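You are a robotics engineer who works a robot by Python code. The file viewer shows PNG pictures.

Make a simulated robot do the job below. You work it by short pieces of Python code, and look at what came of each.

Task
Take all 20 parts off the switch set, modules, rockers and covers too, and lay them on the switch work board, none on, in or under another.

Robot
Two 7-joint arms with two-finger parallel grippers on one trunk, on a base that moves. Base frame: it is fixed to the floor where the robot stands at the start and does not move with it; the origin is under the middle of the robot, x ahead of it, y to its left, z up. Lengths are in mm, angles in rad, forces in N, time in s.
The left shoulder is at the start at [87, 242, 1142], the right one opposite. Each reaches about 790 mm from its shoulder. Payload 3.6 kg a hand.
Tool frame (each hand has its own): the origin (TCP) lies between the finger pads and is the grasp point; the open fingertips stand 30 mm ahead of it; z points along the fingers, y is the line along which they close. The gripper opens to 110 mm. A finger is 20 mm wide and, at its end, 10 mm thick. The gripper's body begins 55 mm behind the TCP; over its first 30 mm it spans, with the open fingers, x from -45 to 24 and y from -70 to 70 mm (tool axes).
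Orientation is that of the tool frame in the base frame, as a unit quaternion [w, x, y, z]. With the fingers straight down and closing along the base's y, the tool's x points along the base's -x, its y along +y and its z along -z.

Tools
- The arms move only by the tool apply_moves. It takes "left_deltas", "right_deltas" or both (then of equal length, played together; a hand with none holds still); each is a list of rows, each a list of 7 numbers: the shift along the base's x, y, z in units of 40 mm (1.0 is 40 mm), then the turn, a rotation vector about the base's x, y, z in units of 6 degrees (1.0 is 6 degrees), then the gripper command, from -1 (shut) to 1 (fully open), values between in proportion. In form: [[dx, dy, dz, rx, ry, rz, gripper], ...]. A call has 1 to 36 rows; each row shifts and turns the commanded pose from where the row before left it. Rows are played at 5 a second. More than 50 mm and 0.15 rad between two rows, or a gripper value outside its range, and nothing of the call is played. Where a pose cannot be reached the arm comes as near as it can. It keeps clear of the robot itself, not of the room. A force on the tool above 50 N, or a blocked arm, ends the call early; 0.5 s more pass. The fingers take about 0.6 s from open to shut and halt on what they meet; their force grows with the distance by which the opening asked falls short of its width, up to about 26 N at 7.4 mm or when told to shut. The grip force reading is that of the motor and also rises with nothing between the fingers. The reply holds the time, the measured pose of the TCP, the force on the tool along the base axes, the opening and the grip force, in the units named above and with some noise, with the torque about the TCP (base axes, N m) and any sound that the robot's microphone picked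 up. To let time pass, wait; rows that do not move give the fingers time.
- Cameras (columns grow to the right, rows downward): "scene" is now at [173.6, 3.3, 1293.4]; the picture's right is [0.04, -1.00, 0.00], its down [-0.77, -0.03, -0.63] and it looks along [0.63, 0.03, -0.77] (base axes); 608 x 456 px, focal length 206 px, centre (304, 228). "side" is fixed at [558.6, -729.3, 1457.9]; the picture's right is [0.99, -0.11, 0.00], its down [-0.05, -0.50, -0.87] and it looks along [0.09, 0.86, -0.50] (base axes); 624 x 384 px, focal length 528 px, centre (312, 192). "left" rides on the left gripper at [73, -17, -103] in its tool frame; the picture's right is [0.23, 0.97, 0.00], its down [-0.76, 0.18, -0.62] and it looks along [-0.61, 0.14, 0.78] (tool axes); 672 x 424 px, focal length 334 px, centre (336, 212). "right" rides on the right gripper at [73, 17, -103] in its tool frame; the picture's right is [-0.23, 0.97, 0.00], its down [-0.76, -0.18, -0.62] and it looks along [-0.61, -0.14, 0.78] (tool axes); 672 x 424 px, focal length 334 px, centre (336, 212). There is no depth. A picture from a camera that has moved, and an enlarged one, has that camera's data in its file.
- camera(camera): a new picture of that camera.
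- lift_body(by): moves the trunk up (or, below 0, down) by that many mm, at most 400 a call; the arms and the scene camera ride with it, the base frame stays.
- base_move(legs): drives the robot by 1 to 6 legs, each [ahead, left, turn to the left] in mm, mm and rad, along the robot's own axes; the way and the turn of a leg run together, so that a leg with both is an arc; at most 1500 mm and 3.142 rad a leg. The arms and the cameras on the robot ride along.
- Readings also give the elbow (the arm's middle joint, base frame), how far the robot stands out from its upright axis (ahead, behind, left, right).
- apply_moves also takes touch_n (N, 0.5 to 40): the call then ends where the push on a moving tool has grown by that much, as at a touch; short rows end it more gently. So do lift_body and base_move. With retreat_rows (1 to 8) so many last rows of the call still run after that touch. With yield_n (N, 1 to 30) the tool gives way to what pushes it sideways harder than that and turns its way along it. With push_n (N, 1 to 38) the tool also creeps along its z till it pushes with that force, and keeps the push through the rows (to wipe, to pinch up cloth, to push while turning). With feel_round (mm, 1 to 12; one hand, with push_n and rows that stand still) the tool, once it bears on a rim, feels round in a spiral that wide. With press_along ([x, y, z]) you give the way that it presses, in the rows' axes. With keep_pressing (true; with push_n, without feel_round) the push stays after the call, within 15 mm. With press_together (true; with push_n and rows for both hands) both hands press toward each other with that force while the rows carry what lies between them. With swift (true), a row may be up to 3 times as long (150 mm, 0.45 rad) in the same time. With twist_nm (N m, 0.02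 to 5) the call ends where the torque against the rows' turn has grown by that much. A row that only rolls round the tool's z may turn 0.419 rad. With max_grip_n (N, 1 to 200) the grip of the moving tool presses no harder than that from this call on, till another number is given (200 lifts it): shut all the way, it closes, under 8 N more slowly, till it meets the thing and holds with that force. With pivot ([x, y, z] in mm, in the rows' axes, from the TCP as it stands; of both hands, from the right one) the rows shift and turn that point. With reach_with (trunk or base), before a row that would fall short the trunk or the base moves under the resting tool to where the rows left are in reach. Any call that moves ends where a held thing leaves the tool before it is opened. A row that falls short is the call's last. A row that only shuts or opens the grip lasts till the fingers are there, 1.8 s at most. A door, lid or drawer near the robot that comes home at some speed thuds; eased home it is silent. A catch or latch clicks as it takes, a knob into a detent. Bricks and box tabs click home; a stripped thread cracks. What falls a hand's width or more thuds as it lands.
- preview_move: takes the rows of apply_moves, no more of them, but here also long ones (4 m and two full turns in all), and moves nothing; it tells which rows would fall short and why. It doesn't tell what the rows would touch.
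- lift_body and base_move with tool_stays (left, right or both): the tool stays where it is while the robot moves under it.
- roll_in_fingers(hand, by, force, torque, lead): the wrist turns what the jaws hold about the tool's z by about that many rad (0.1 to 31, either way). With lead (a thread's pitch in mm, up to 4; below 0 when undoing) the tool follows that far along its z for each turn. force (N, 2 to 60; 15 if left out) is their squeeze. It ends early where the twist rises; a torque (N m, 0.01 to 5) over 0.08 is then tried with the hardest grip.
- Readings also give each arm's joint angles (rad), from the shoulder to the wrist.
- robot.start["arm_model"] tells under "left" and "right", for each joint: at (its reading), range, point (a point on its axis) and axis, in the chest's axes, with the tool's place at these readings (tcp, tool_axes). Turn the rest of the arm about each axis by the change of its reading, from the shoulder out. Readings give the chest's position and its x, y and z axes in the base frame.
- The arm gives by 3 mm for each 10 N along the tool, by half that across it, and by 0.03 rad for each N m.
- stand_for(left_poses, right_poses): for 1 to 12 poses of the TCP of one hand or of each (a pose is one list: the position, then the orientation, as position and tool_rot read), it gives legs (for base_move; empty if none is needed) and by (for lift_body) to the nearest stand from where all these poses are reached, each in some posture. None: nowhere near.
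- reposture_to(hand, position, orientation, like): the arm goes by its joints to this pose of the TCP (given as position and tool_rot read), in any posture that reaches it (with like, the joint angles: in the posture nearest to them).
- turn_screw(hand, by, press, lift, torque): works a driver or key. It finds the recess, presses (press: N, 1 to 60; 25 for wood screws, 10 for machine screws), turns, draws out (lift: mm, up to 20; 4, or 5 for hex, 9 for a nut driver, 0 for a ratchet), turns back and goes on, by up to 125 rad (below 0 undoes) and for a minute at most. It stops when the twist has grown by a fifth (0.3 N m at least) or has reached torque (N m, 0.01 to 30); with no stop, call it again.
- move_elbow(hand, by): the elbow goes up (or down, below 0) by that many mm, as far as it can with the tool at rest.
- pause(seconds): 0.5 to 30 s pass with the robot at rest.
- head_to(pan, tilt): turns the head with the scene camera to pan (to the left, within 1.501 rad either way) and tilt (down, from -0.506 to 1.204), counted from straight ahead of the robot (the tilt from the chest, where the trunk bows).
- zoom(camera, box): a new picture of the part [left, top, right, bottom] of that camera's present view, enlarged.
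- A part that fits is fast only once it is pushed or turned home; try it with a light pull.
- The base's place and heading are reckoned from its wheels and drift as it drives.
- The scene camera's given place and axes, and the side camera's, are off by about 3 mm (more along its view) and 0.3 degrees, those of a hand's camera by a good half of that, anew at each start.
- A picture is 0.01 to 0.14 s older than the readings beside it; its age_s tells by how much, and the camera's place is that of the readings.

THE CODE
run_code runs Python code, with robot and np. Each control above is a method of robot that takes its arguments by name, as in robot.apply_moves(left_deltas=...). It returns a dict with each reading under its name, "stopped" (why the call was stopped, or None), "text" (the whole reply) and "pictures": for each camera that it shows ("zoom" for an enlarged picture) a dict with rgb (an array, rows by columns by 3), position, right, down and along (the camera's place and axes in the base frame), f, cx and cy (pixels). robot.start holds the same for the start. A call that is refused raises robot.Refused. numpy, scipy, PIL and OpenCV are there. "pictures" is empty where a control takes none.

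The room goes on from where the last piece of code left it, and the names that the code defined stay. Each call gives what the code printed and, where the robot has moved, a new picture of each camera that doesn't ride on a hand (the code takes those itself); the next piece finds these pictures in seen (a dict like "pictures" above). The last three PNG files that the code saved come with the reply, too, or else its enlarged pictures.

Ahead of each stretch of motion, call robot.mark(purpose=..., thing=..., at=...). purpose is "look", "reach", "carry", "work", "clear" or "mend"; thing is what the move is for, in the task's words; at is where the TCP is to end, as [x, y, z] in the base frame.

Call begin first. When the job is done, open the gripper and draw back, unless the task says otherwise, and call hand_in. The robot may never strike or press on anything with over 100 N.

Request:
begin()

```text
The code runs in /workdir/runs/start0.
time_s: 0.0
left_position: [469.1, 277.8, 1166.2]
left_tool_rot: [0.0, -0.001, 1.0, -0.001]
left_wrist_force: [-0.2, -0.5, -0.1]
left_moment: [0.0, -0.01, -0.02]
left_grip_width: 110.0
left_gripper_force: 0.0
left_joint angles: [2.464, 0.88, -1.834, 1.707, 2.861, -2.255, 1.635]
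left_elbow: [259.2, 463.6, 1279.1]
right_position: [434.8, -181.8, 1087.4]
right_tool_rot: [-0.001, 0.0, 1.0, 0.001]
right_wrist_force: [-0.5, 0.1, 0.1]
right_moment: [-0.01, 0.01, -0.02]
right_grip_width: 110.0
right_gripper_force: 0.1
right_joint angles: [2.279, 0.773, -1.754, 1.984, -1.792, 1.946, -2.592]
right_elbow: [298.7, -439.3, 1259.4]
trunk travel left (down, up): [-259.0, 504.0]
robot x, y, heading: [0.3, -0.4, -0.004]
stands out: [521.0, 270.0, 536.0, 505.0]
chest position: [68.5, -0.1, 1145.2]
chest axes: [[0.9823, 0.0, -0.1871], [0.0, 1.0, 0.0], [0.1871, 0.0, 0.9823]]
head pan, tilt: [0.044, 0.883]
at 0 s; pictures: scene, side
```

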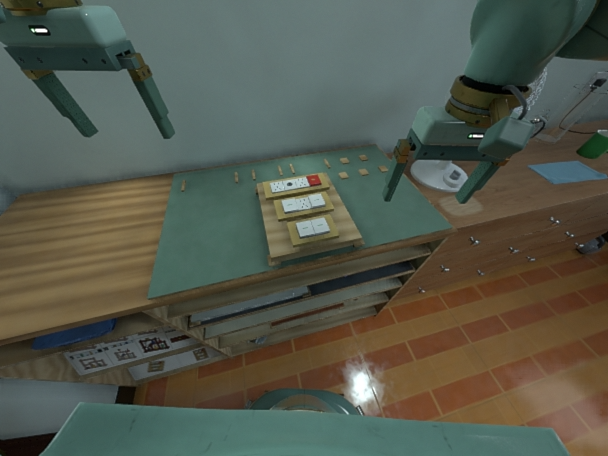

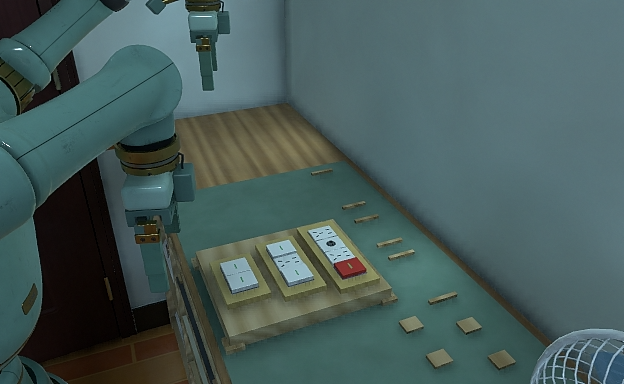

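```python
print(robot.start.keys())
print(robot.start['text'])
z=robot.zoom(camera='scene',box=[240,150,380,280])
z2=robot.zoom(camera='side',box=[190,200,410,360])
z3=robot.zoom(camera='side',box=[290,150,540,384])
```

```text
dict_keys(['stopped', 'text', 'time_s', 'left_position', 'left_tool_rot', 'left_wrist_force', 'left_moment', 'left_grip_width', 'left_gripper_force', 'left_joint angles', 'left_elbow', 'right_position', 'right_tool_rot', 'right_wrist_force', 'right_moment', 'right_grip_width', 'right_gripper_force', 'right_joint angles', 'right_elbow', 'trunk travel left (down, up)', 'robot x, y, heading', 'stands out', 'chest position', 'chest axes', 'head pan, tilt', 'pictures', 'arm_model'])
time_s: 0.0
left_position: [469.1, 277.8, 1166.2]
left_tool_rot: [0.0, -0.001, 1.0, -0.001]
left_wrist_force: [-0.2, -0.5, -0.1]
left_moment: [0.0, -0.01, -0.02]
left_grip_width: 110.0
left_gripper_force: 0.0
left_joint angles: [2.464, 0.88, -1.834, 1.707, 2.861, -2.255, 1.635]
left_elbow: [259.2, 463.6, 1279.1]
right_position: [434.8, -181.8, 1087.4]
right_tool_rot: [-0.001, 0.0, 1.0, 0.001]
right_wrist_force: [-0.5, 0.1, 0.1]
right_moment: [-0.01, 0.01, -0.02]
right_grip_width: 110.0
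right_gripper_force: 0.1
right_joint angles: [2.279, 0.773, -1.754, 1.984, -1.792, 1.946, -2.592]
right_elbow: [298.7, -439.3, 1259.4]
trunk travel left (down, up): [-259.0, 504.0]
robot x, y, heading: [0.3, -0.4, -0.004]
stands out: [521.0, 270.0, 536.0, 505.0]
chest position: [68.5, -0.1, 1145.2]
chest axes: [[0.9823, 0.0, -0.1871], [0.0, 1.0, 0.0], [0.1871, 0.0, 0.9823]]
head pan, tilt: [0.044, 0.883]
at 0 s; pictures: 002_zoom.png, 003_zoom.png, 004_zoom.png
```

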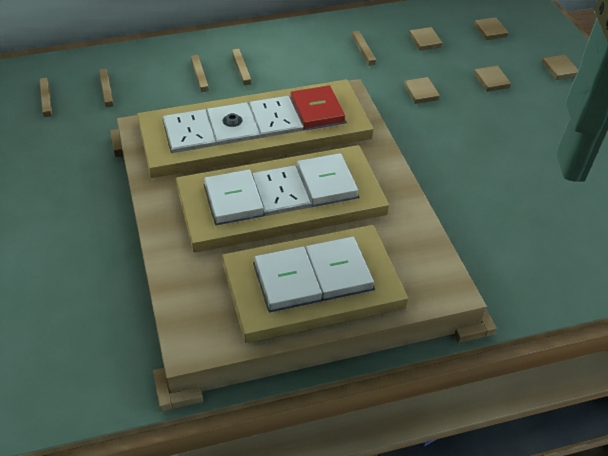

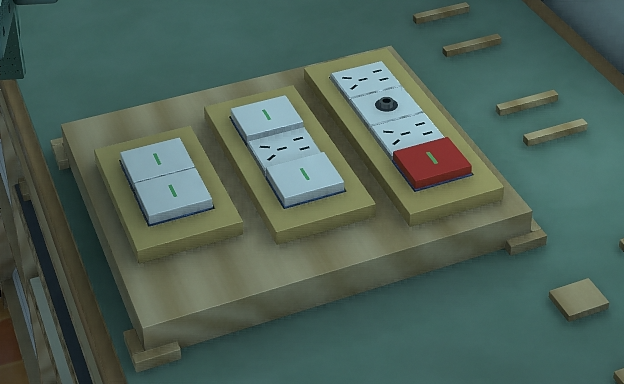

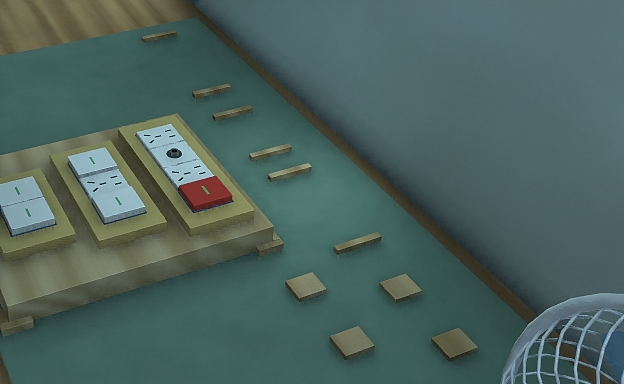

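```python
import numpy as np, cv2
from PIL import Image
from scipy.spatial.transform import Rotation as Rot
np.set_printoptions(precision=2,suppress=True)
def ray(p,u,v):
    d=np.array(p['along'])+np.array(p['right'])*(u-p['cx'])/p['f']+np.array(p['down'])*(v-p['cy'])/p['f']
    return np.array(p['position'],float),d/np.linalg.norm(d)
def onz(p,u,v,z):
    o,d=ray(p,u,v); return o+d*(z-o[2])/d[2]
def proj(p,X):
    q=np.array(X,float)-np.array(p['position'])
    w=q@np.array(p['along'])
    return np.array([p['cx']+p['f']*(q@np.array(p['right']))/w,p['cy']+p['f']*(q@np.array(p['down']))/w]).T
def tri(*obs):
    A=np.zeros((3,3));b=np.zeros(3);rs=[]
    for p,u,v in obs:
        o,d=ray(p,u,v);M=np.eye(3)-np.outer(d,d);A+=M;b+=M@o;rs.append((o,M))
    X=np.linalg.solve(A,b)
    return X,[round(float(np.linalg.norm(M@(X-o))),2) for o,M in rs]
def Z(cam,box): return robot.zoom(camera=cam,box=box)['pictures']['zoom']
def save(p,name,s=1):
    im=Image.fromarray(np.asarray(p['rgb'] if isinstance(p,dict) else p).astype(np.uint8))
    if s!=1: im=im.resize((int(im.width*s),int(im.height*s)),Image.LANCZOS)
    im.save(name)
sA=Z('scene',[255,168,355,243]); 
sB=Z('side',[205,245,309,309])
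sC=Z('side',[285,220,389,284])
for p in (sA,sB,sC): print({k:v for k,v in p.items() if k!='rgb'},p['rgb'].shape)
save(sA,'a.png',2);save(sB,'b.png',2);save(sC,'c.png',2)
```

```text
{'position': array([ 173.6,    3.3, 1293.4]), 'right': array([ 0.04, -1.  ,  0.  ]), 'down': array([-0.77, -0.03, -0.63]), 'along': array([ 0.63,  0.03, -0.77]), 'f': 1254.2, 'cx': 297.9, 'cy': 364.8, 'age_s': 0.035} (456, 608, 3)
{'position': array([ 558.6, -729.3, 1457.9]), 'right': array([ 0.99, -0.11,  0.  ]), 'down': array([-0.05, -0.5 , -0.87]), 'along': array([ 0.09,  0.86, -0.5 ]), 'f': 3165.1, 'cx': 642.0, 'cy': -318.0, 'age_s': 0.036} (384, 624, 3)
{'position': array([ 558.6, -729.3, 1457.9]), 'right': array([ 0.99, -0.11,  0.  ]), 'down': array([-0.05, -0.5 , -0.87]), 'along': array([ 0.09,  0.86, -0.5 ]), 'f': 3165.1, 'cx': 162.0, 'cy': -168.0, 'age_s': 0.036} (384, 624, 3)
at 0 s; pictures: a.png, b.png, c.png
```

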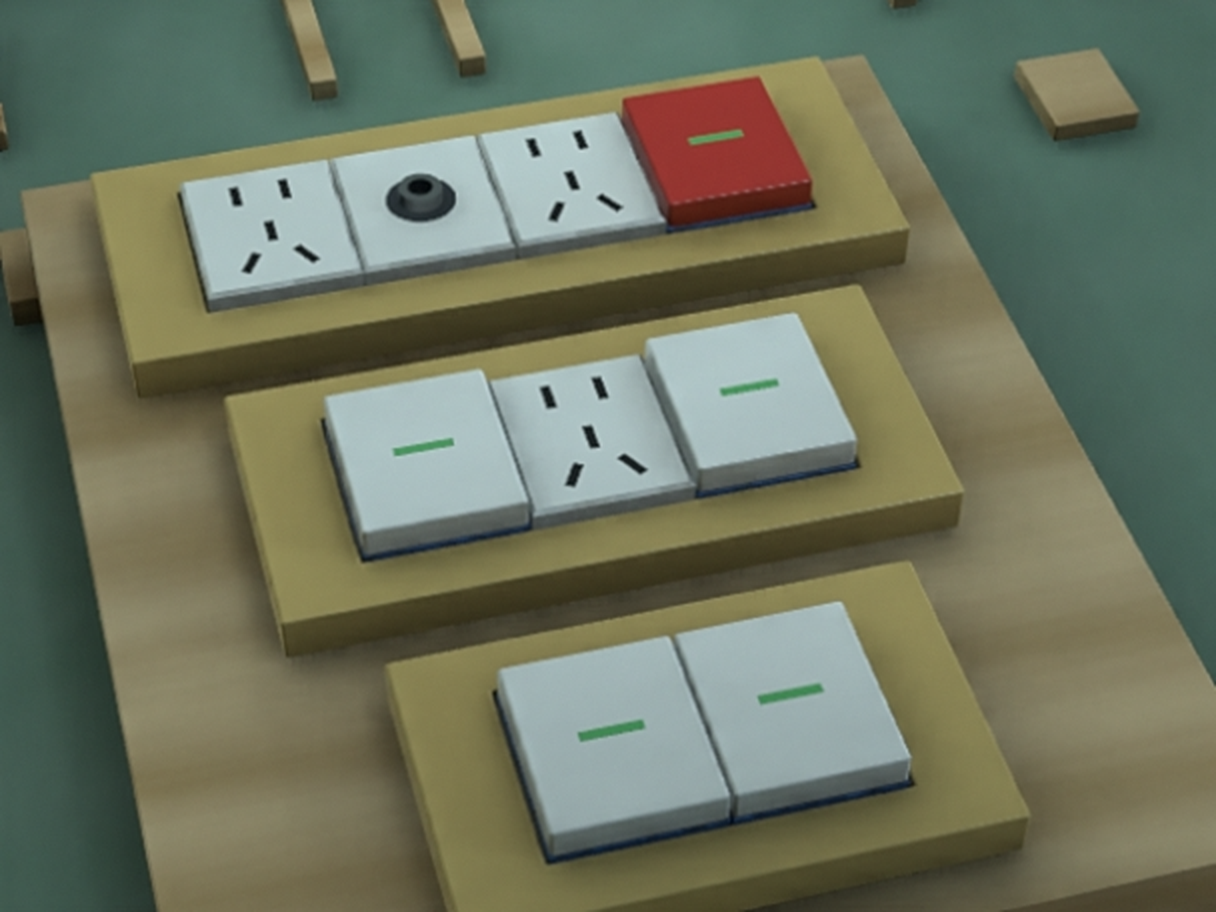

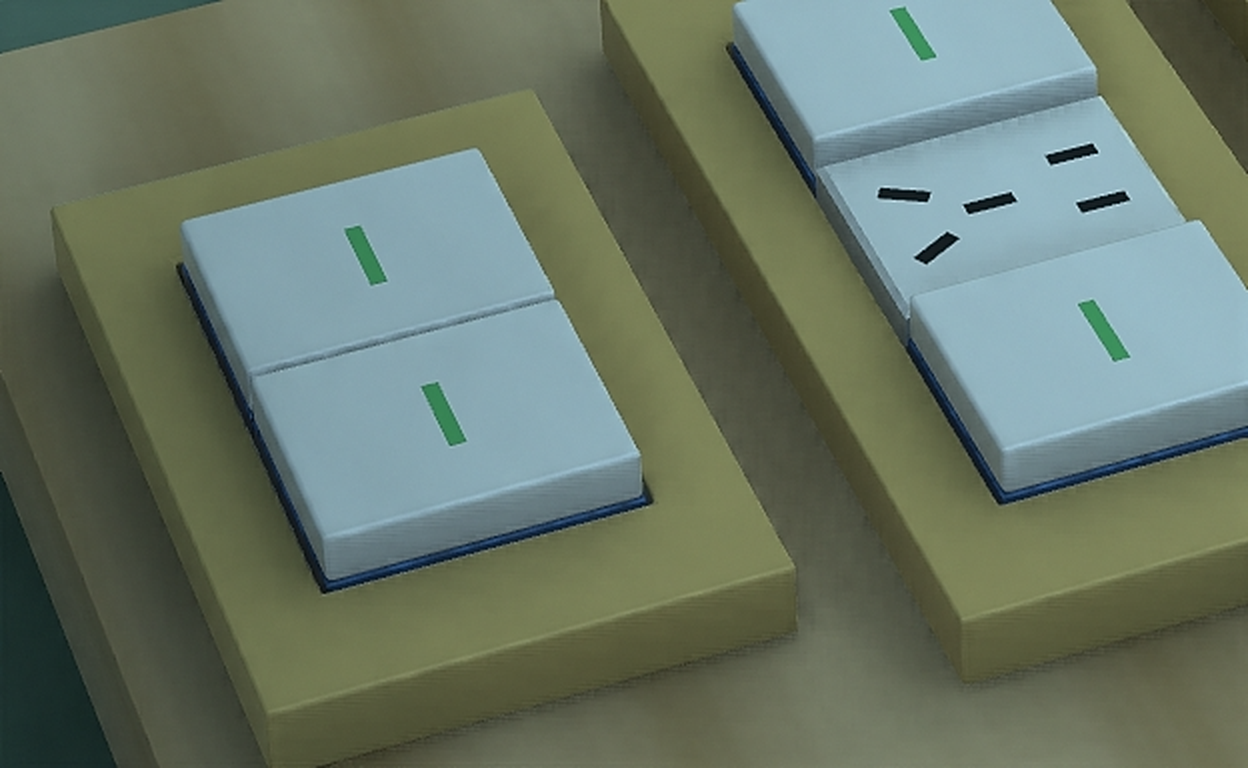

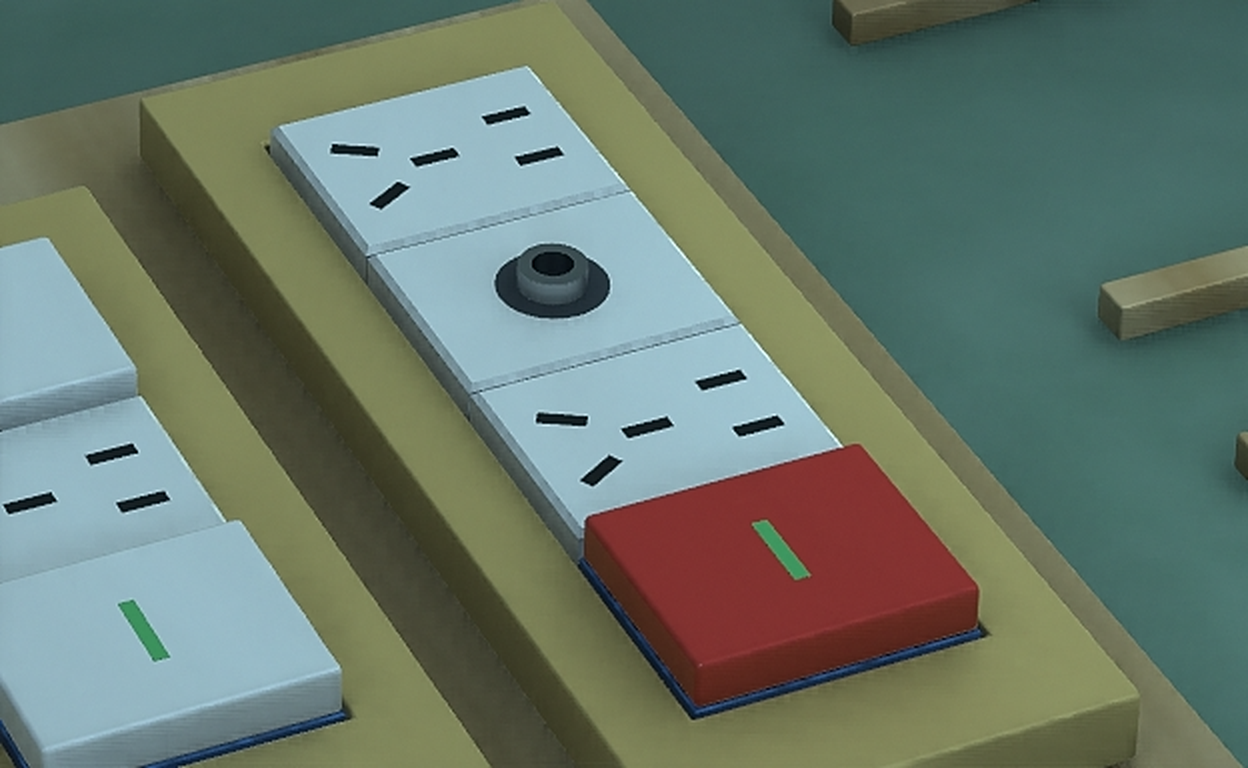

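```python
print(repr(sA['right'].tolist()),sB['along'].tolist())
def T2(p,a,q,b,s=2): return tri((p,a[0]/s,a[1]/s),(q,b[0]/s,b[1]/s))
pts={'A_fl':((386,663),sB,(533,89)),'A_fr':((911,561),sB,(795,565)),'A_nr':((1029,817),sB,(270,712)),
'rA1_fl':((498,668),sB,(481,148)),'rA1_nl':((550,835),sB,(181,223)),'rA2_fr':((843,601),sB,(641,455)),'rA2_nr':((909,755),sB,(324,538)),
'gA1':((611,731),sB,(366,256)),'gA2':((790,694),sB,(444,414)),'gB1':((423,447),sB,(912,33)),'gB3':((749,387),sB,(1104,330)),'gC4':((715,137),sC,(781,549)),
'B_nr':((962,490),sB,(962,620)),'B_nr_bot':((958,525),sB,(963,682)),'B_fl':((225,398),sC,(85,186)),'C_nl':((135,364),sC,(140,99)),'C_fr':((820,58),sC,(1139,697)),
'sB2':((591,437),sB,(990,203)),'sC1':((271,231),sC,(434,157)),'sC3':((572,181),sC,(647,427))}
P={}
for k,(a,q,b) in pts.items():
    P[k],e=T2(sA,a,q,b);print(k,P[k],e)
sD=Z('scene',[140,130,300,310]);sE=Z('scene',[300,130,460,270]);sF=Z('side',[160,140,560,384])
save(sD,'a.png',2);save(sE,'b.png',2);save(sF,'c.png',2)
```

```text
[0.043, -0.9991, 0.0] [0.0913, 0.8621, -0.4985]
A_fl [527.84  63.62 879.69] [1.44, 1.44]
A_fr [563.29 -51.48 880.04] [1.12, 1.12]
A_nr [492.24 -73.32 879.43] [1.01, 1.01]
rA1_fl [520.54  38.47 887.81] [1.39, 1.39]
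rA1_nl [476.91  25.03 887.53] [1.3, 1.3]
rA2_fr [542.94 -35.27 888.03] [1.28, 1.28]
rA2_nr [499.85 -48.22 888.25] [1.64, 1.64]
gA1 [504.07  13.75 888.06] [1.36, 1.36]
gA2 [515.68 -23.6  888.2 ] [1.35, 1.35]
gB1 [585.9   60.09 888.48] [1.52, 1.52]
gB3 [609.29 -14.59 888.38] [1.53, 1.53]
gC4 [702.94  -5.42 888.34] [1.65, 1.65]
B_nr [585.86 -64.31 879.82] [1.66, 1.66]
B_nr_bot [585.6  -64.53 868.74] [1.47, 1.47]
B_fl [609.64 110.07 879.6 ] [1.46, 1.46]
C_nl [620.3  133.4  879.99] [1.35, 1.35]
C_fr [750.22 -33.7  879.7 ] [1.56, 1.56]
sB2 [595.23  21.94 884.3 ] [1.47, 1.47]
sC1 [665.48 105.53 884.43] [1.56, 1.56]
sC3 [688.76  30.96 884.29] [1.52, 1.52]
at 0 s; pictures: a.png, b.png, c.png
```

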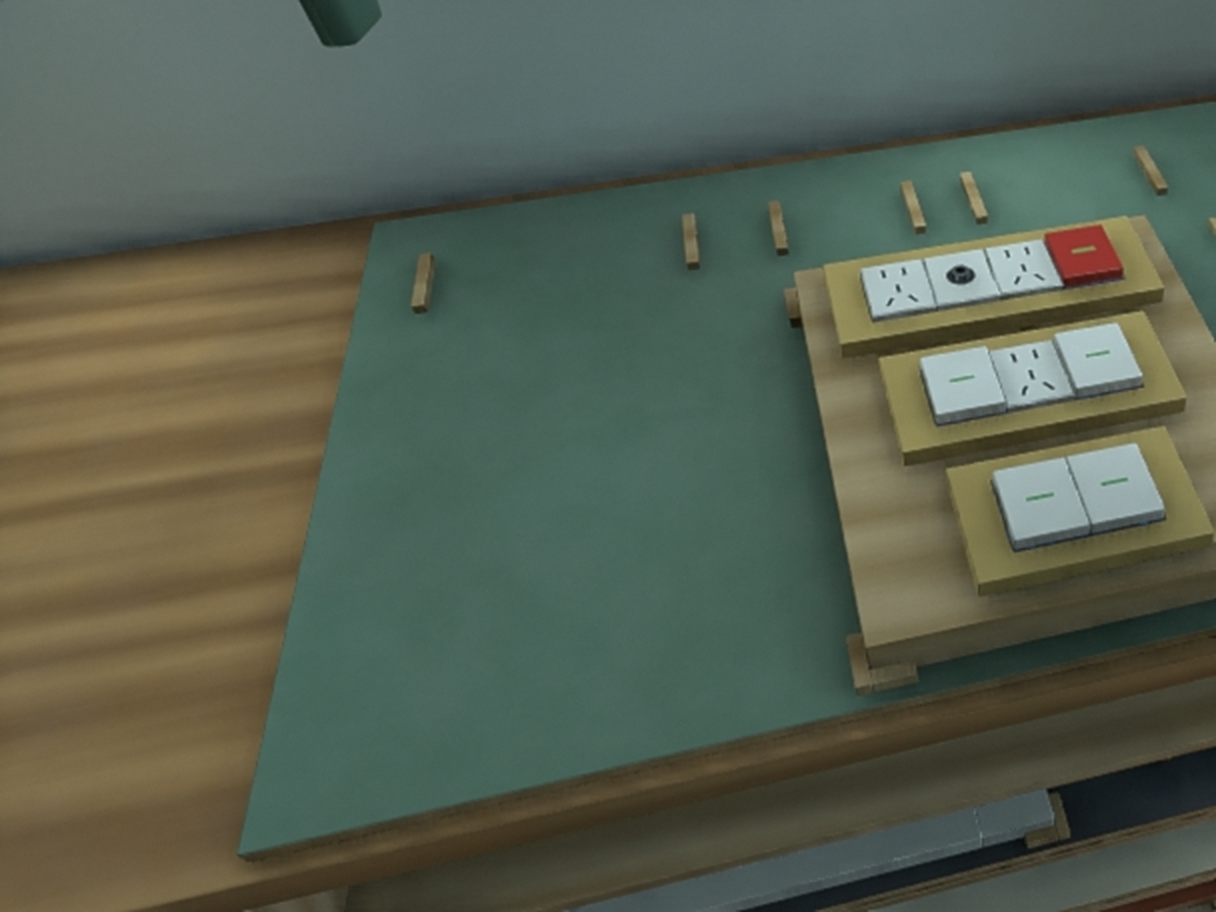

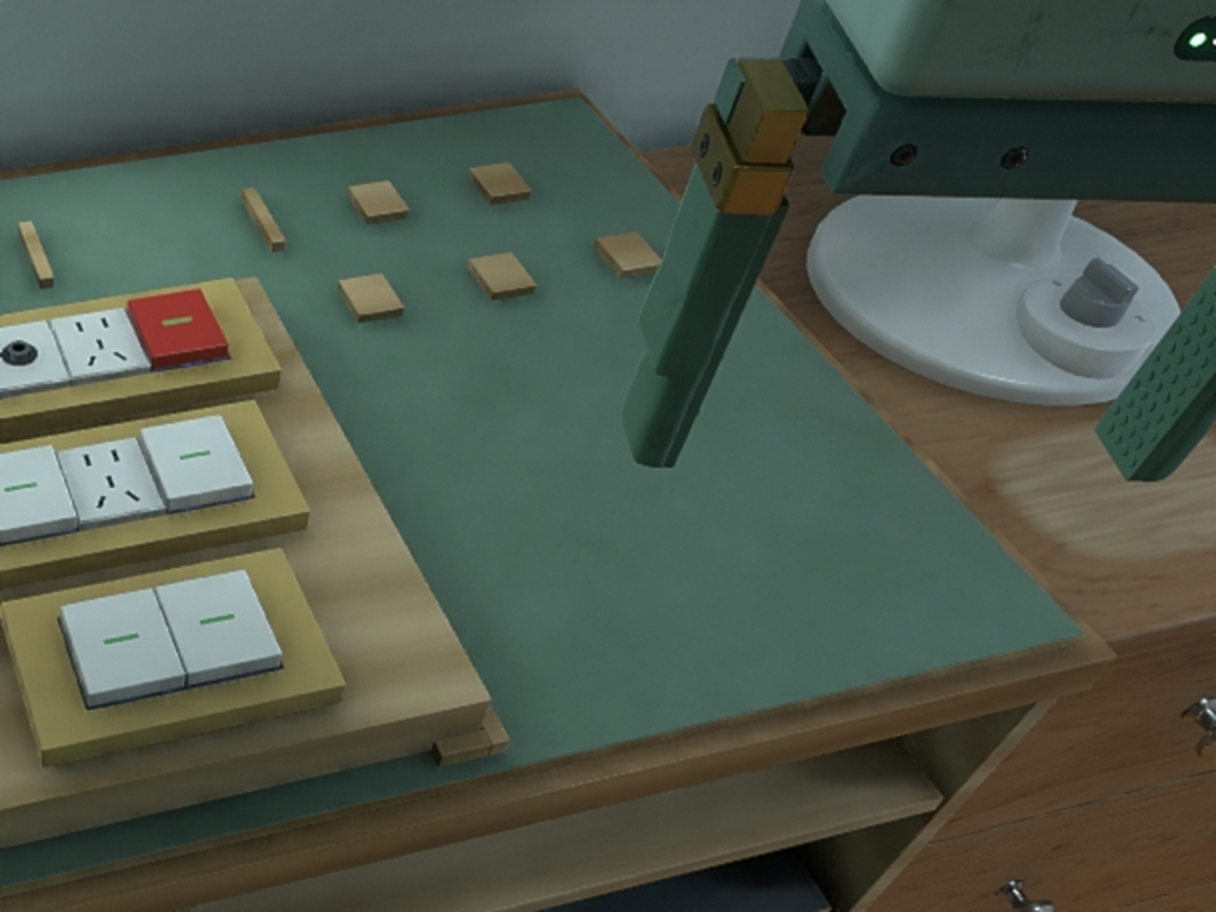

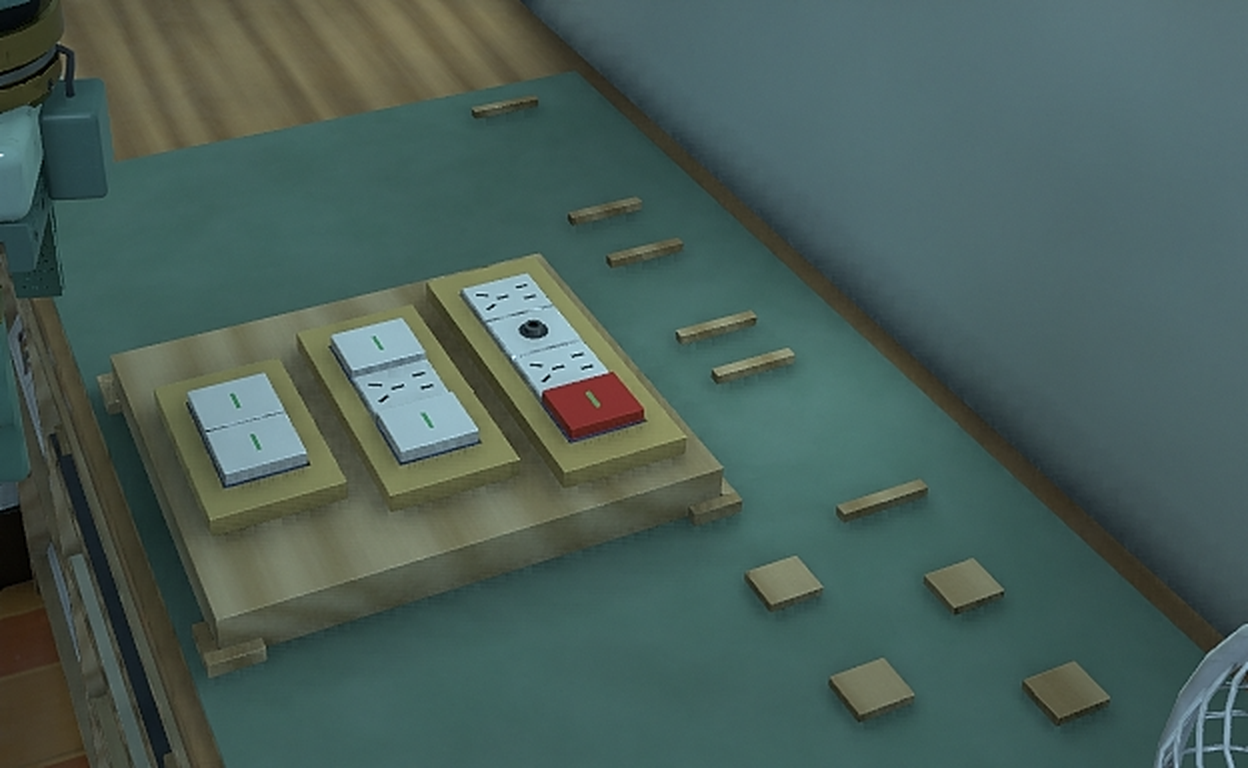

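```python
d=(P['gB1']-P['gB3'])+(P['A_fl']-P['A_fr'])+(P['sC1']-P['sC3']); TH=np.arctan2(-d[0],d[1]);print(np.degrees(TH))
O=(P['gB1']+P['gB3'])/2; O[2]=0
def RB(): return Rot.from_euler('z',TH).as_matrix()
def toB(X): return RB().T@(np.array(X)-O)
def frB(X): return RB()@np.array(X,float)+O
for k in P: print(k,toB(P[k]))
q={'mat_fl':(sD,(374,224),(577,71)),'blk_fl':(sD,(795,271),(540,254)),'blk_nl':(sD,(866,648),(110,357)),'blk_fr':(sE,(257,278),(723,467)),'blk_nr':(sE,(491,700),(217,622)),
'pad1':(sE,(370,294),(783,579)),'pad2':(sE,(502,272),(871,686)),'pad4':(sE,(378,198),(963,582)),'pad5':(sE,(500,180),(1066,689)),
's6':(sE,(263,216),(882,497)),'s5':(sD,(974,195),(753,361)),'s4':(sD,(914,204),(716,323)),'s3':(sD,(778,225),(645,249)),'s2':(sD,(690,238),(605,206)),'s1':(sD,(423,280),(505,103)),'stop_nr_bot':(sE,(506,752),(210,677))}
for k,(p,a,b) in q.items():
    P[k],e=T2(p,a,sF,b);print(k,P[k],toB(P[k]),e)
zm=P['mat_fl'][2]
for k,(p,a) in {'mat_nl':(sD,(239,855)),'mat_nr':(sE,(1083,634)),'mat_fr':(sE,(579,97))}.items():
    X=onz(p,a[0]/2,a[1]/2,zm);print(k,X,toB(X))
X=onz(sE,629/2,252/2,P['pad1'][2]);print('pad3',X,toB(X))
hl=robot.camera(camera='left')['pictures']['left'];hr=robot.camera(camera='right')['pictures']['right']
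save(hl,'a.png',2);save(hr,'b.png',2)
print(robot.start['arm_model'])
```

```text
17.256699629018264
A_fl [-54.49  59.72 879.69]
A_fr [-54.78 -60.72 880.04]
A_nr [-129.11  -60.5   879.43]
rA1_fl [-68.92  37.87 887.81]
rA1_nl [-114.57   37.98  887.53]
rA2_fr [-69.4  -39.2  888.03]
rA2_nr [-114.4   -38.79  888.25]
gA1 [-91.98  19.14 888.06]
gA2 [-91.97 -19.97 888.2 ]
gB1 [ -0.09  39.13 888.48]
gB3 [  0.09 -39.13 888.38]
gC4 [ 92.25 -58.16 888.34]
B_nr [-37.04 -79.66 879.82]
B_nr_bot [-37.35 -79.8  868.74]
B_fl [ 37.41  79.82 879.6 ]
C_nl [ 54.51  98.93 879.99]
C_fr [129.01 -99.19 879.7 ]
sB2 [ -2.5   -0.08 884.3 ]
sC1 [ 89.39  58.91 884.43]
sC3 [ 89.5  -19.21 884.29]
mat_fl [776.49 500.46 838.43] [312.56 403.13 838.43] [1.4, 1.4]
blk_fl [699.22 177.33 868.17] [142.91 117.47 868.17] [1.97, 1.97]
blk_nl [426.14  92.54 866.67] [-143.04  117.51  866.67] [1.48, 1.48]
blk_fr [768.4  -47.08 867.96] [ 142.4  -117.36  867.96] [1.12, 1.12]
blk_nr [ 496.63 -132.95  866.86] [-142.61 -118.74  866.86] [1.42, 1.42]
pad1 [ 787.05 -111.1   845.51] [ 141.22 -184.03  845.51] [1.79, 1.79]
pad2 [ 810.36 -185.9   845.2 ] [ 141.29 -262.38  845.2 ] [2.01, 2.01]
pad4 [ 879.7  -122.99  845.6 ] [ 226.17 -222.87  845.6 ] [1.93, 1.93]
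pad5 [ 903.34 -197.6   844.91] [ 226.61 -301.13  844.91] [1.77, 1.77]
s6 [858.52 -54.84 845.7 ] [ 226.16 -151.51  845.7 ] [1.7, 1.7]
s5 [817.97  73.68 846.94] [225.57 -16.74 846.94] [1.18, 1.18]
s4 [804.49 115.56 847.36] [225.12  27.25 847.36] [1.28, 1.28]
s3 [776.63 208.08 846.64] [225.95 123.87 846.64] [1.39, 1.39]
s2 [758.76 265.78 847.36] [226.   184.28 847.36] [1.13, 1.13]
s1 [706.74 431.77 847.14] [225.57 358.23 847.14] [1.04, 1.04]
stop_nr_bot [ 491.03 -143.62  840.57] [-151.12 -127.27  840.57] [0.76, 0.76]
mat_nl [327.99 359.44 838.43] [-157.59  401.51  838.43]
mat_nr [ 567.34 -406.08  838.43] [-156.1  -400.56  838.43]
mat_fr [1017.34 -265.48  838.43] [ 315.35 -399.78  838.43]
pad3 [ 835.01 -259.63  845.51] [ 142.96 -340.1   845.51]
{'left': {'at': [2.46371, 0.87895, -1.83434, 1.70693, 2.8599, -2.25531, 1.63607], 'range': [[-1.15192, 2.96706], [-0.40143, 2.56563], [-2.56563, 2.56563], [0.03491, 2.51327], [-2.86234, 2.86234], [-2.86234, 2.86234], [-3.00197, 3.00197]], 'point': [[19.3, 173.6, 0.2], [19.3, 241.7, 0.2], [56.7, 313.7, 46.7], [163.6, 464.0, 167.4], [233.8, 417.9, 215.2], [353.0, 277.9, 282.7], [363.3, 277.9, 228.7]], 'axis': [[0.0, -1.0, 0.0], [-0.7793, 0.0, 0.6267], [-0.3998, -0.77, -0.4972], [0.6266, 0.1663, -0.7614], [-0.6085, 0.7148, -0.3447], [-0.9428, 0.0557, 0.3288], [-0.188, 0.0003, 0.9822]], 'slides': [False, False, False, False, False, False, False], 'tcp': [388.7, 277.9, 96.1], 'tool_axes': [[-0.9822, -0.0011, -0.188], [-0.001, 1.0, -0.0005], [0.188, -0.0003, -0.9822]]}, 'right': {'at': [2.27957, 0.77248, -1.75406, 1.98496, -1.79228, 1.94622, -2.59269], 'range': [[-1.15192, 2.96706], [-0.40143, 2.56563], [-2.56563, 2.56563], [0.03491, 2.51327], [-2.86234, 2.86234], [-2.86234, 2.86234], [-3.00197, 3.00197]], 'point': [[19.3, -173.7, 0.2], [19.3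, -241.7, 0.2], [70.2, -307.1, 43.8], [207.5, -439.0, 154.7], [263.3, -364.0, 179.5], [335.1, -182.8, 198.1], [345.4, -182.8, 144.0]], 'axis': [[0.0, -1.0, 0.0], [0.6513, 0.0, -0.7588], [0.5435, -0.6979, 0.4664], [-0.5438, 0.1305, 0.829], [0.3667, 0.9255, 0.0948], [-0.3508, 0.7384, -0.5759], [0.1867, -0.0001, -0.9824]], 'slides': [False, False, False, False, False, False, False], 'tcp': [370.6, -182.8, 11.4], 'tool_axes': [[-0.9824, -0.0005, -0.1867], [-0.0005, 1.0, -0.0002], [0.1867, -0.0001, -0.9824]]}}
at 0 s; pictures: a.png, b.png
```

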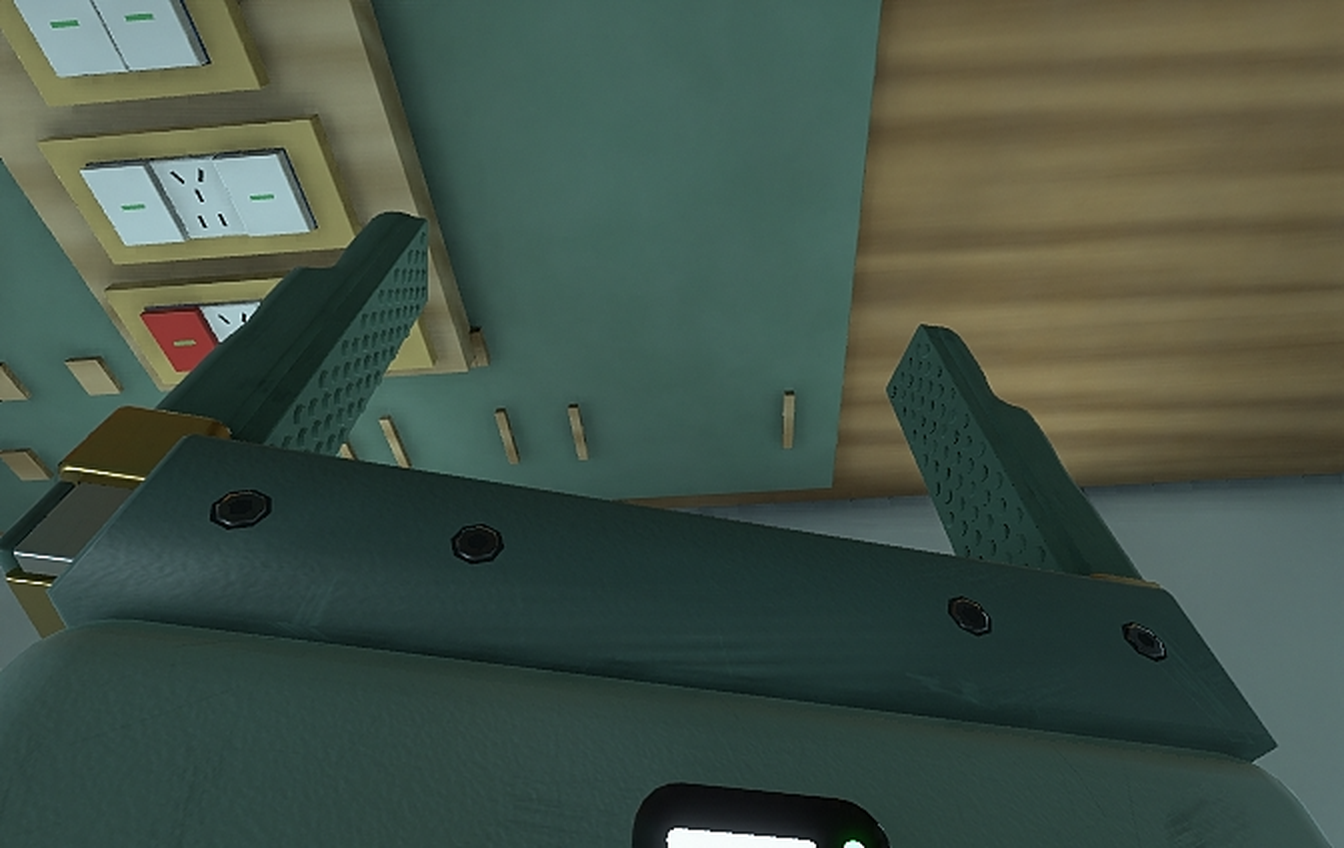

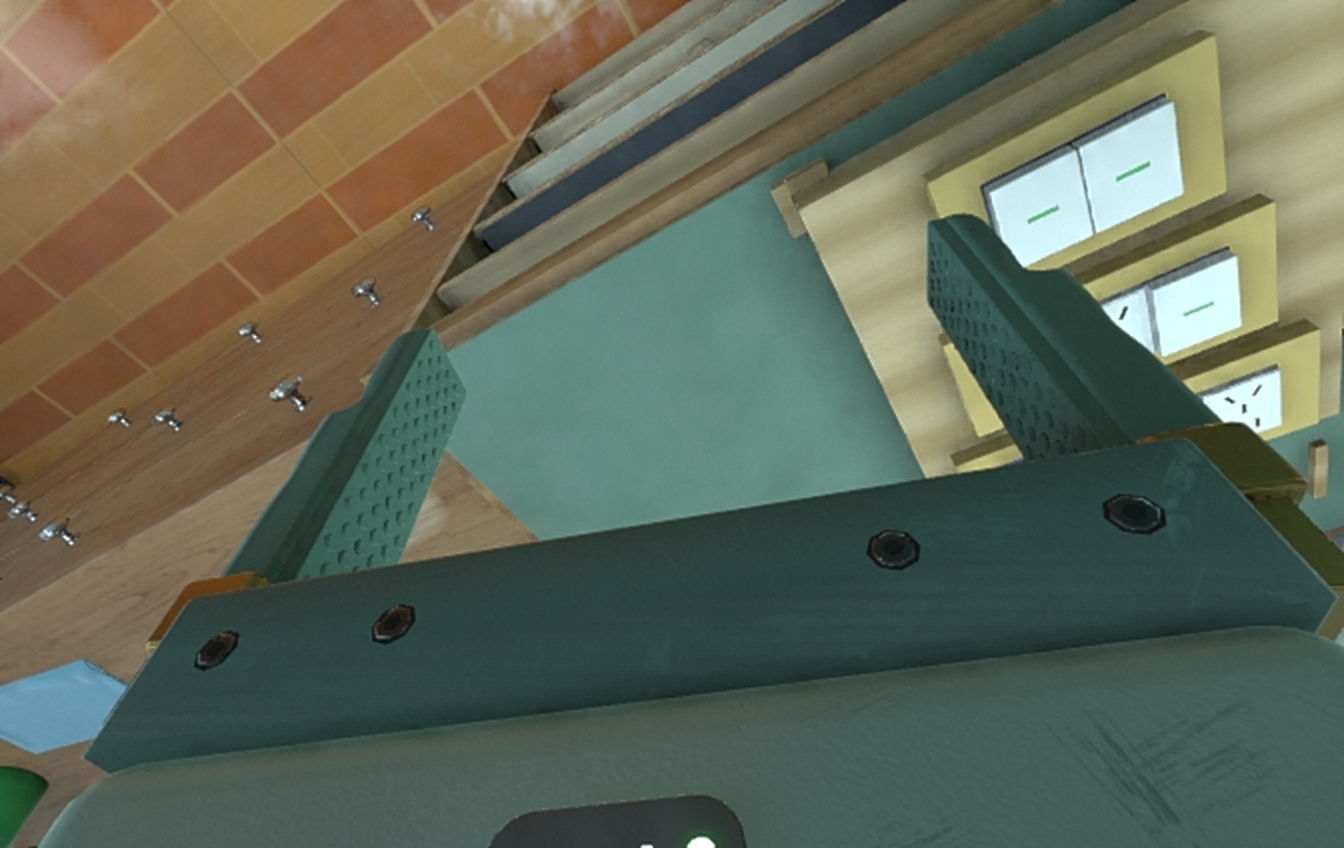

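```python
R0=Rot.from_matrix(np.array([[-1,0,0],[0,1,0],[0,0,-1.]]))
def Rt(yaw): return Rot.from_euler('z',TH+np.radians(yaw))*R0
def q_of(R): x=R.as_quat(); return [x[3],x[0],x[1],x[2]]
def R_of(q): return Rot.from_quat([q[1],q[2],q[3],q[0]])
def pose(u,v,z,yaw): return [float(a) for a in list(frB([u,v,z]))+q_of(Rt(yaw))]
for yl in (90,-90):
  for yr in (90,-90):
    L=[pose(*a,yl) for a in [(92,0,900),(-92,0,900),(92,0,960),(-92,0,960),(-110,190,870),(-110,340,870),(160,265,870),(160,265,950)]]
    Rr=[pose(*a,yr) for a in [(92,58,900),(-92,20,900),(92,58,960),(-92,-20,960),(-120,-160,870),(-120,-370,870),(90,-160,870),(90,-370,870)]]
    r=robot.stand_for(left_poses=L,right_poses=Rr);print(yl,yr,r['text'])
print(toB([0,0,0]))
sG=Z('scene',[150,250,450,456]);save(sG,'a.png',2)
```

```text
90 90 legs: [[150.0, 0.0, 0.0], [0.0, 0.0, 0.262]]
by: 0.0
90 -90 legs: [[150.0, 0.0, 0.0], [0.0, 0.0, 0.262]]
by: 0.0
-90 90 legs: [[150.0, 0.0, 0.0], [0.0, 0.0, 0.262]]
by: 0.0
-90 -90 legs: [[150.0, 0.0, 0.0], [0.0, 0.0, 0.262]]
by: 0.0
[-577.44  155.55    0.  ]
at 0 s; pictures: scene, side, a.png
```

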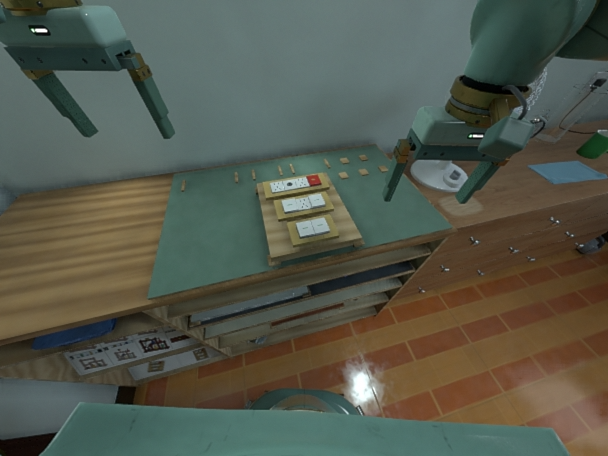

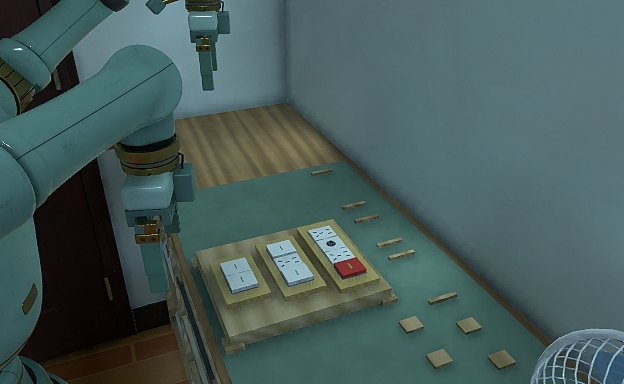

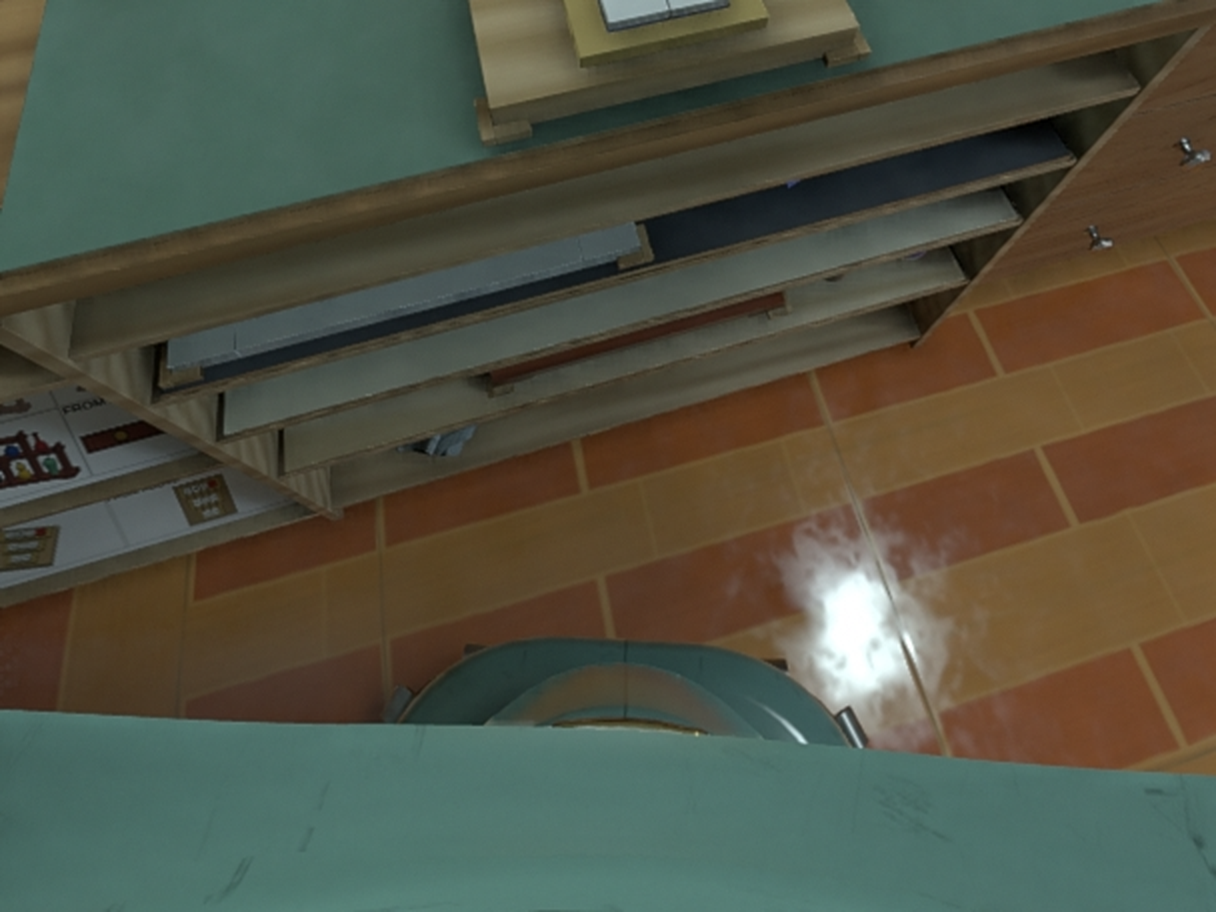

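```python
for a in [(335,518),(915,347)]: print('foot',toB(onz(sG,a[0]/2,a[1]/2,0)))
for zz in (0,100,200,300): print(zz,onz(sG,625/2,641/2,zz),onz(sG,470/2,645/2,zz),onz(sG,845/2,708/2,zz))
for zz in (1100,1150,1200): print(zz,onz(sG,625/2,733/2,zz))
sH=Z('scene',[50,315,230,400]);save(sH,'a.png',2)
```

```text
foot [-160.19  434.71    0.  ]
foot [-159.09 -404.18    0.  ]
0 [204.57   3.64   0.  ] [192.63 191.84   0.  ] [ 153.8  -256.67    0.  ]
100 [202.18   3.61 100.  ] [191.16 177.27 100.  ] [ 155.33 -236.57  100.  ]
200 [199.78   3.59 200.  ] [189.69 162.69 200.  ] [ 156.86 -216.47  200.  ]
300 [197.39   3.56 300.  ] [188.22 148.11 300.  ] [ 158.39 -196.37  300.  ]
1100 [ 165.71    2.82 1100.  ]
1150 [ 167.75    2.94 1150.  ]
1200 [ 169.79    3.07 1200.  ]
at 0 s; pictures: a.png
```

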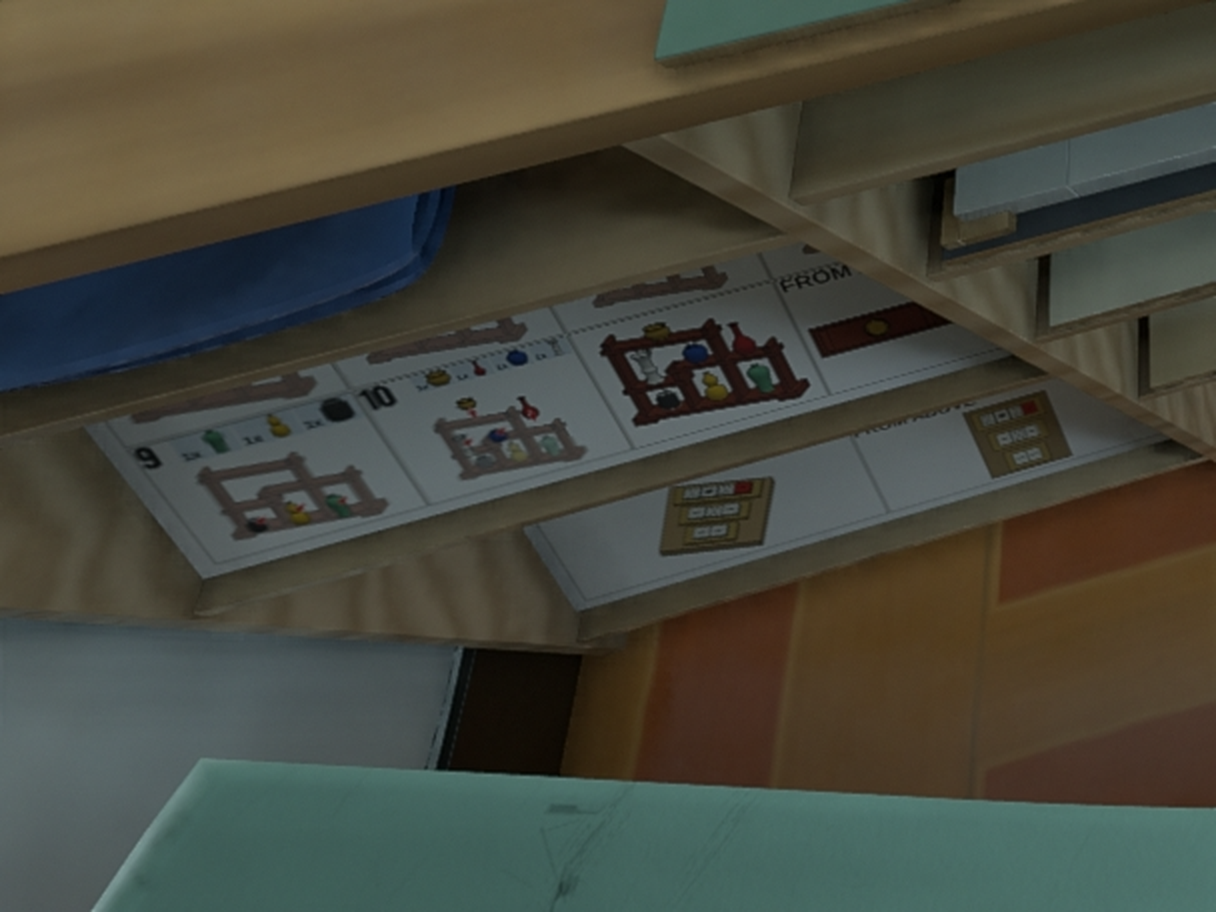

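```python
for zz in (750,780,810): print('fan base',toB(onz(sE,995/2,290/2,zz)))
robot.mark(purpose='reach',thing='switch set',at=[float(a) for a in frB([-10,-182,1087])])
r=robot.base_move(legs=[[154,-133,0.305]]);print(r['text'])
S=r
print(toB([*r['robot x, y, heading'][:2],0]))
```

```text
fan base [ 160.26 -649.61  750.  ]
fan base [ 128.74 -607.83  780.  ]
fan base [  97.22 -566.05  810.  ]
time_s: 2.6
left_position: [536.6, 296.1, 1167.4]
left_tool_rot: [0.0, -0.153, 0.988, 0.0]
left_wrist_force: [0.5, 0.5, -0.2]
left_moment: [0.0, 0.05, -0.01]
left_grip_width: 110.0
left_gripper_force: 0.1
left_joint angles: [2.464, 0.878, -1.834, 1.705, 2.861, -2.257, 1.635]
left_elbow: [282.0, 412.2, 1279.1]
right_position: [644.8, -153.5, 1086.7]
right_tool_rot: [-0.001, -0.152, 0.988, 0.0]
right_wrist_force: [-0.2, 0.5, -0.6]
right_moment: [0.02, -0.01, 0.0]
right_grip_width: 110.0
right_gripper_force: 0.1
right_joint angles: [2.279, 0.771, -1.754, 1.984, -1.792, 1.948, -2.594]
right_elbow: [592.0, -437.7, 1259.0]
trunk travel left (down, up): [-259.0, 504.0]
robot x, y, heading: [175.9, -110.2, 0.305]
stands out: [522.0, 293.0, 536.0, 505.0]
chest position: [239.7, -89.1, 1145.4]
chest axes: [[0.9367, 0.2956, -0.1875], [-0.301, 0.9536, 0.0], [0.1788, 0.0564, 0.9823]]
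head pan, tilt: [0.044, 0.883]
[-442.15   -1.87    0.  ]
at 3 s; pictures: scene, side
```

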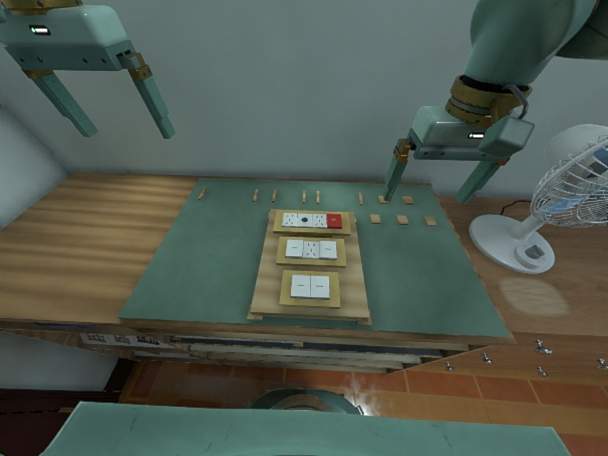

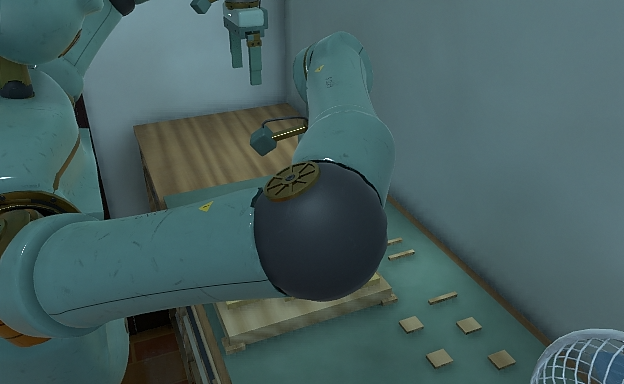

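```python
G={'A1':(-92,19.5),'A2':(-92,-19.5),'B1':(0,39),'B3':(0,-39),'C4':(92,-58.5)}
def CAM(c): return robot.camera(camera=c)['pictures'][c]
def zoom_at(cam,X,w,p=None):
    p=p or CAM(cam); H,W=p['rgb'].shape[:2]; c=proj(p,X); h=w*H/W
    l=int(np.clip(c[0]-w/2,0,W-w)); t=int(np.clip(c[1]-h/2,0,H-h))
    return Z(cam,[l,t,int(l+w),int(round(t+h))])
def greens(p):
    a=p['rgb'].astype(float); m=((a[...,1]>1.25*a[...,2])&(a[...,1]>1.15*a[...,0])&(a[...,1]>90)).astype(np.uint8)
    n,lab,st,ce=cv2.connectedComponentsWithStats(m)
    return [(ce[i]+0.5,st[i,4]) for i in range(1,n) if st[i,4]>15]
obs={k:[] for k in G}
ims=[]
for cam,w in (('scene',130),('left',230),('right',300)):
    p=zoom_at(cam,frB([0,0,888]),w); ims.append(p); gs=greens(p)
    for k,g in G.items():
        c=proj(p,frB([*g,888.3]))
        if not gs: continue
        b=min(gs,key=lambda x:np.linalg.norm(x[0]-c))
        X=toB(onz(p,*b[0],888.3))
        if np.linalg.norm(X[:2]-g)<14: print(cam,k,X[:2]-g,b[1]); obs[k].append((p,*b[0]))
for k in G:
    if len(obs[k])>1: X,e=tri(*obs[k]);print(k,toB(X),e)
for p,n in zip(ims,'abc'): save(p,n+'.png',2)
sc=seen['scene'];sd=seen['side']
print('fan front', toB(tri((sc,535,205),(sd,530,380))[0]), tri((sc,535,205),(sd,530,380))[1])
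for zz in (900,1000,1100,1150): print(zz,toB(onz(sc,532,208,zz)),toB(onz(sc,560,165,zz)),toB(onz(sd,590,330,zz)))
```

```text
scene A1 [ 0.34 -1.8 ] 152
scene A2 [ 0.35 -1.92] 148
scene B1 [ 0.79 -1.26] 94
scene B3 [ 0.81 -1.57] 96
scene C4 [ 1.29 -1.93] 73
left C4 [-0.74  7.01] 102
right B1 [ 1.04 -4.8 ] 246
right B3 [ 0.96 -3.22] 260
B1 [  2.84  37.69 884.  ] [0.79, 0.79]
B3 [  1.89 -41.02 886.07] [0.41, 0.41]
C4 [ 96.08 -59.85 881.53] [2.8, 2.8]
fan front [  74.66 -456.07 1008.97] [21.61, 21.61]
900 [ 150.53 -588.82  900.  ] [ 360.   -810.45  900.  ] [ 336.08 -346.66  900.  ]
1000 [  43.67 -438.48 1000.  ] [ 199.9  -603.77 1000.  ] [ 229.17 -411.18 1000.  ]
1100 [ -63.19 -288.14 1100.  ] [  39.79 -397.1  1100.  ] [ 122.27 -475.71 1100.  ]
1150 [-116.62 -212.97 1150.  ] [ -40.27 -293.76 1150.  ] [  68.82 -507.97 1150.  ]
at 3 s; pictures: a.png, b.png, c.png
```

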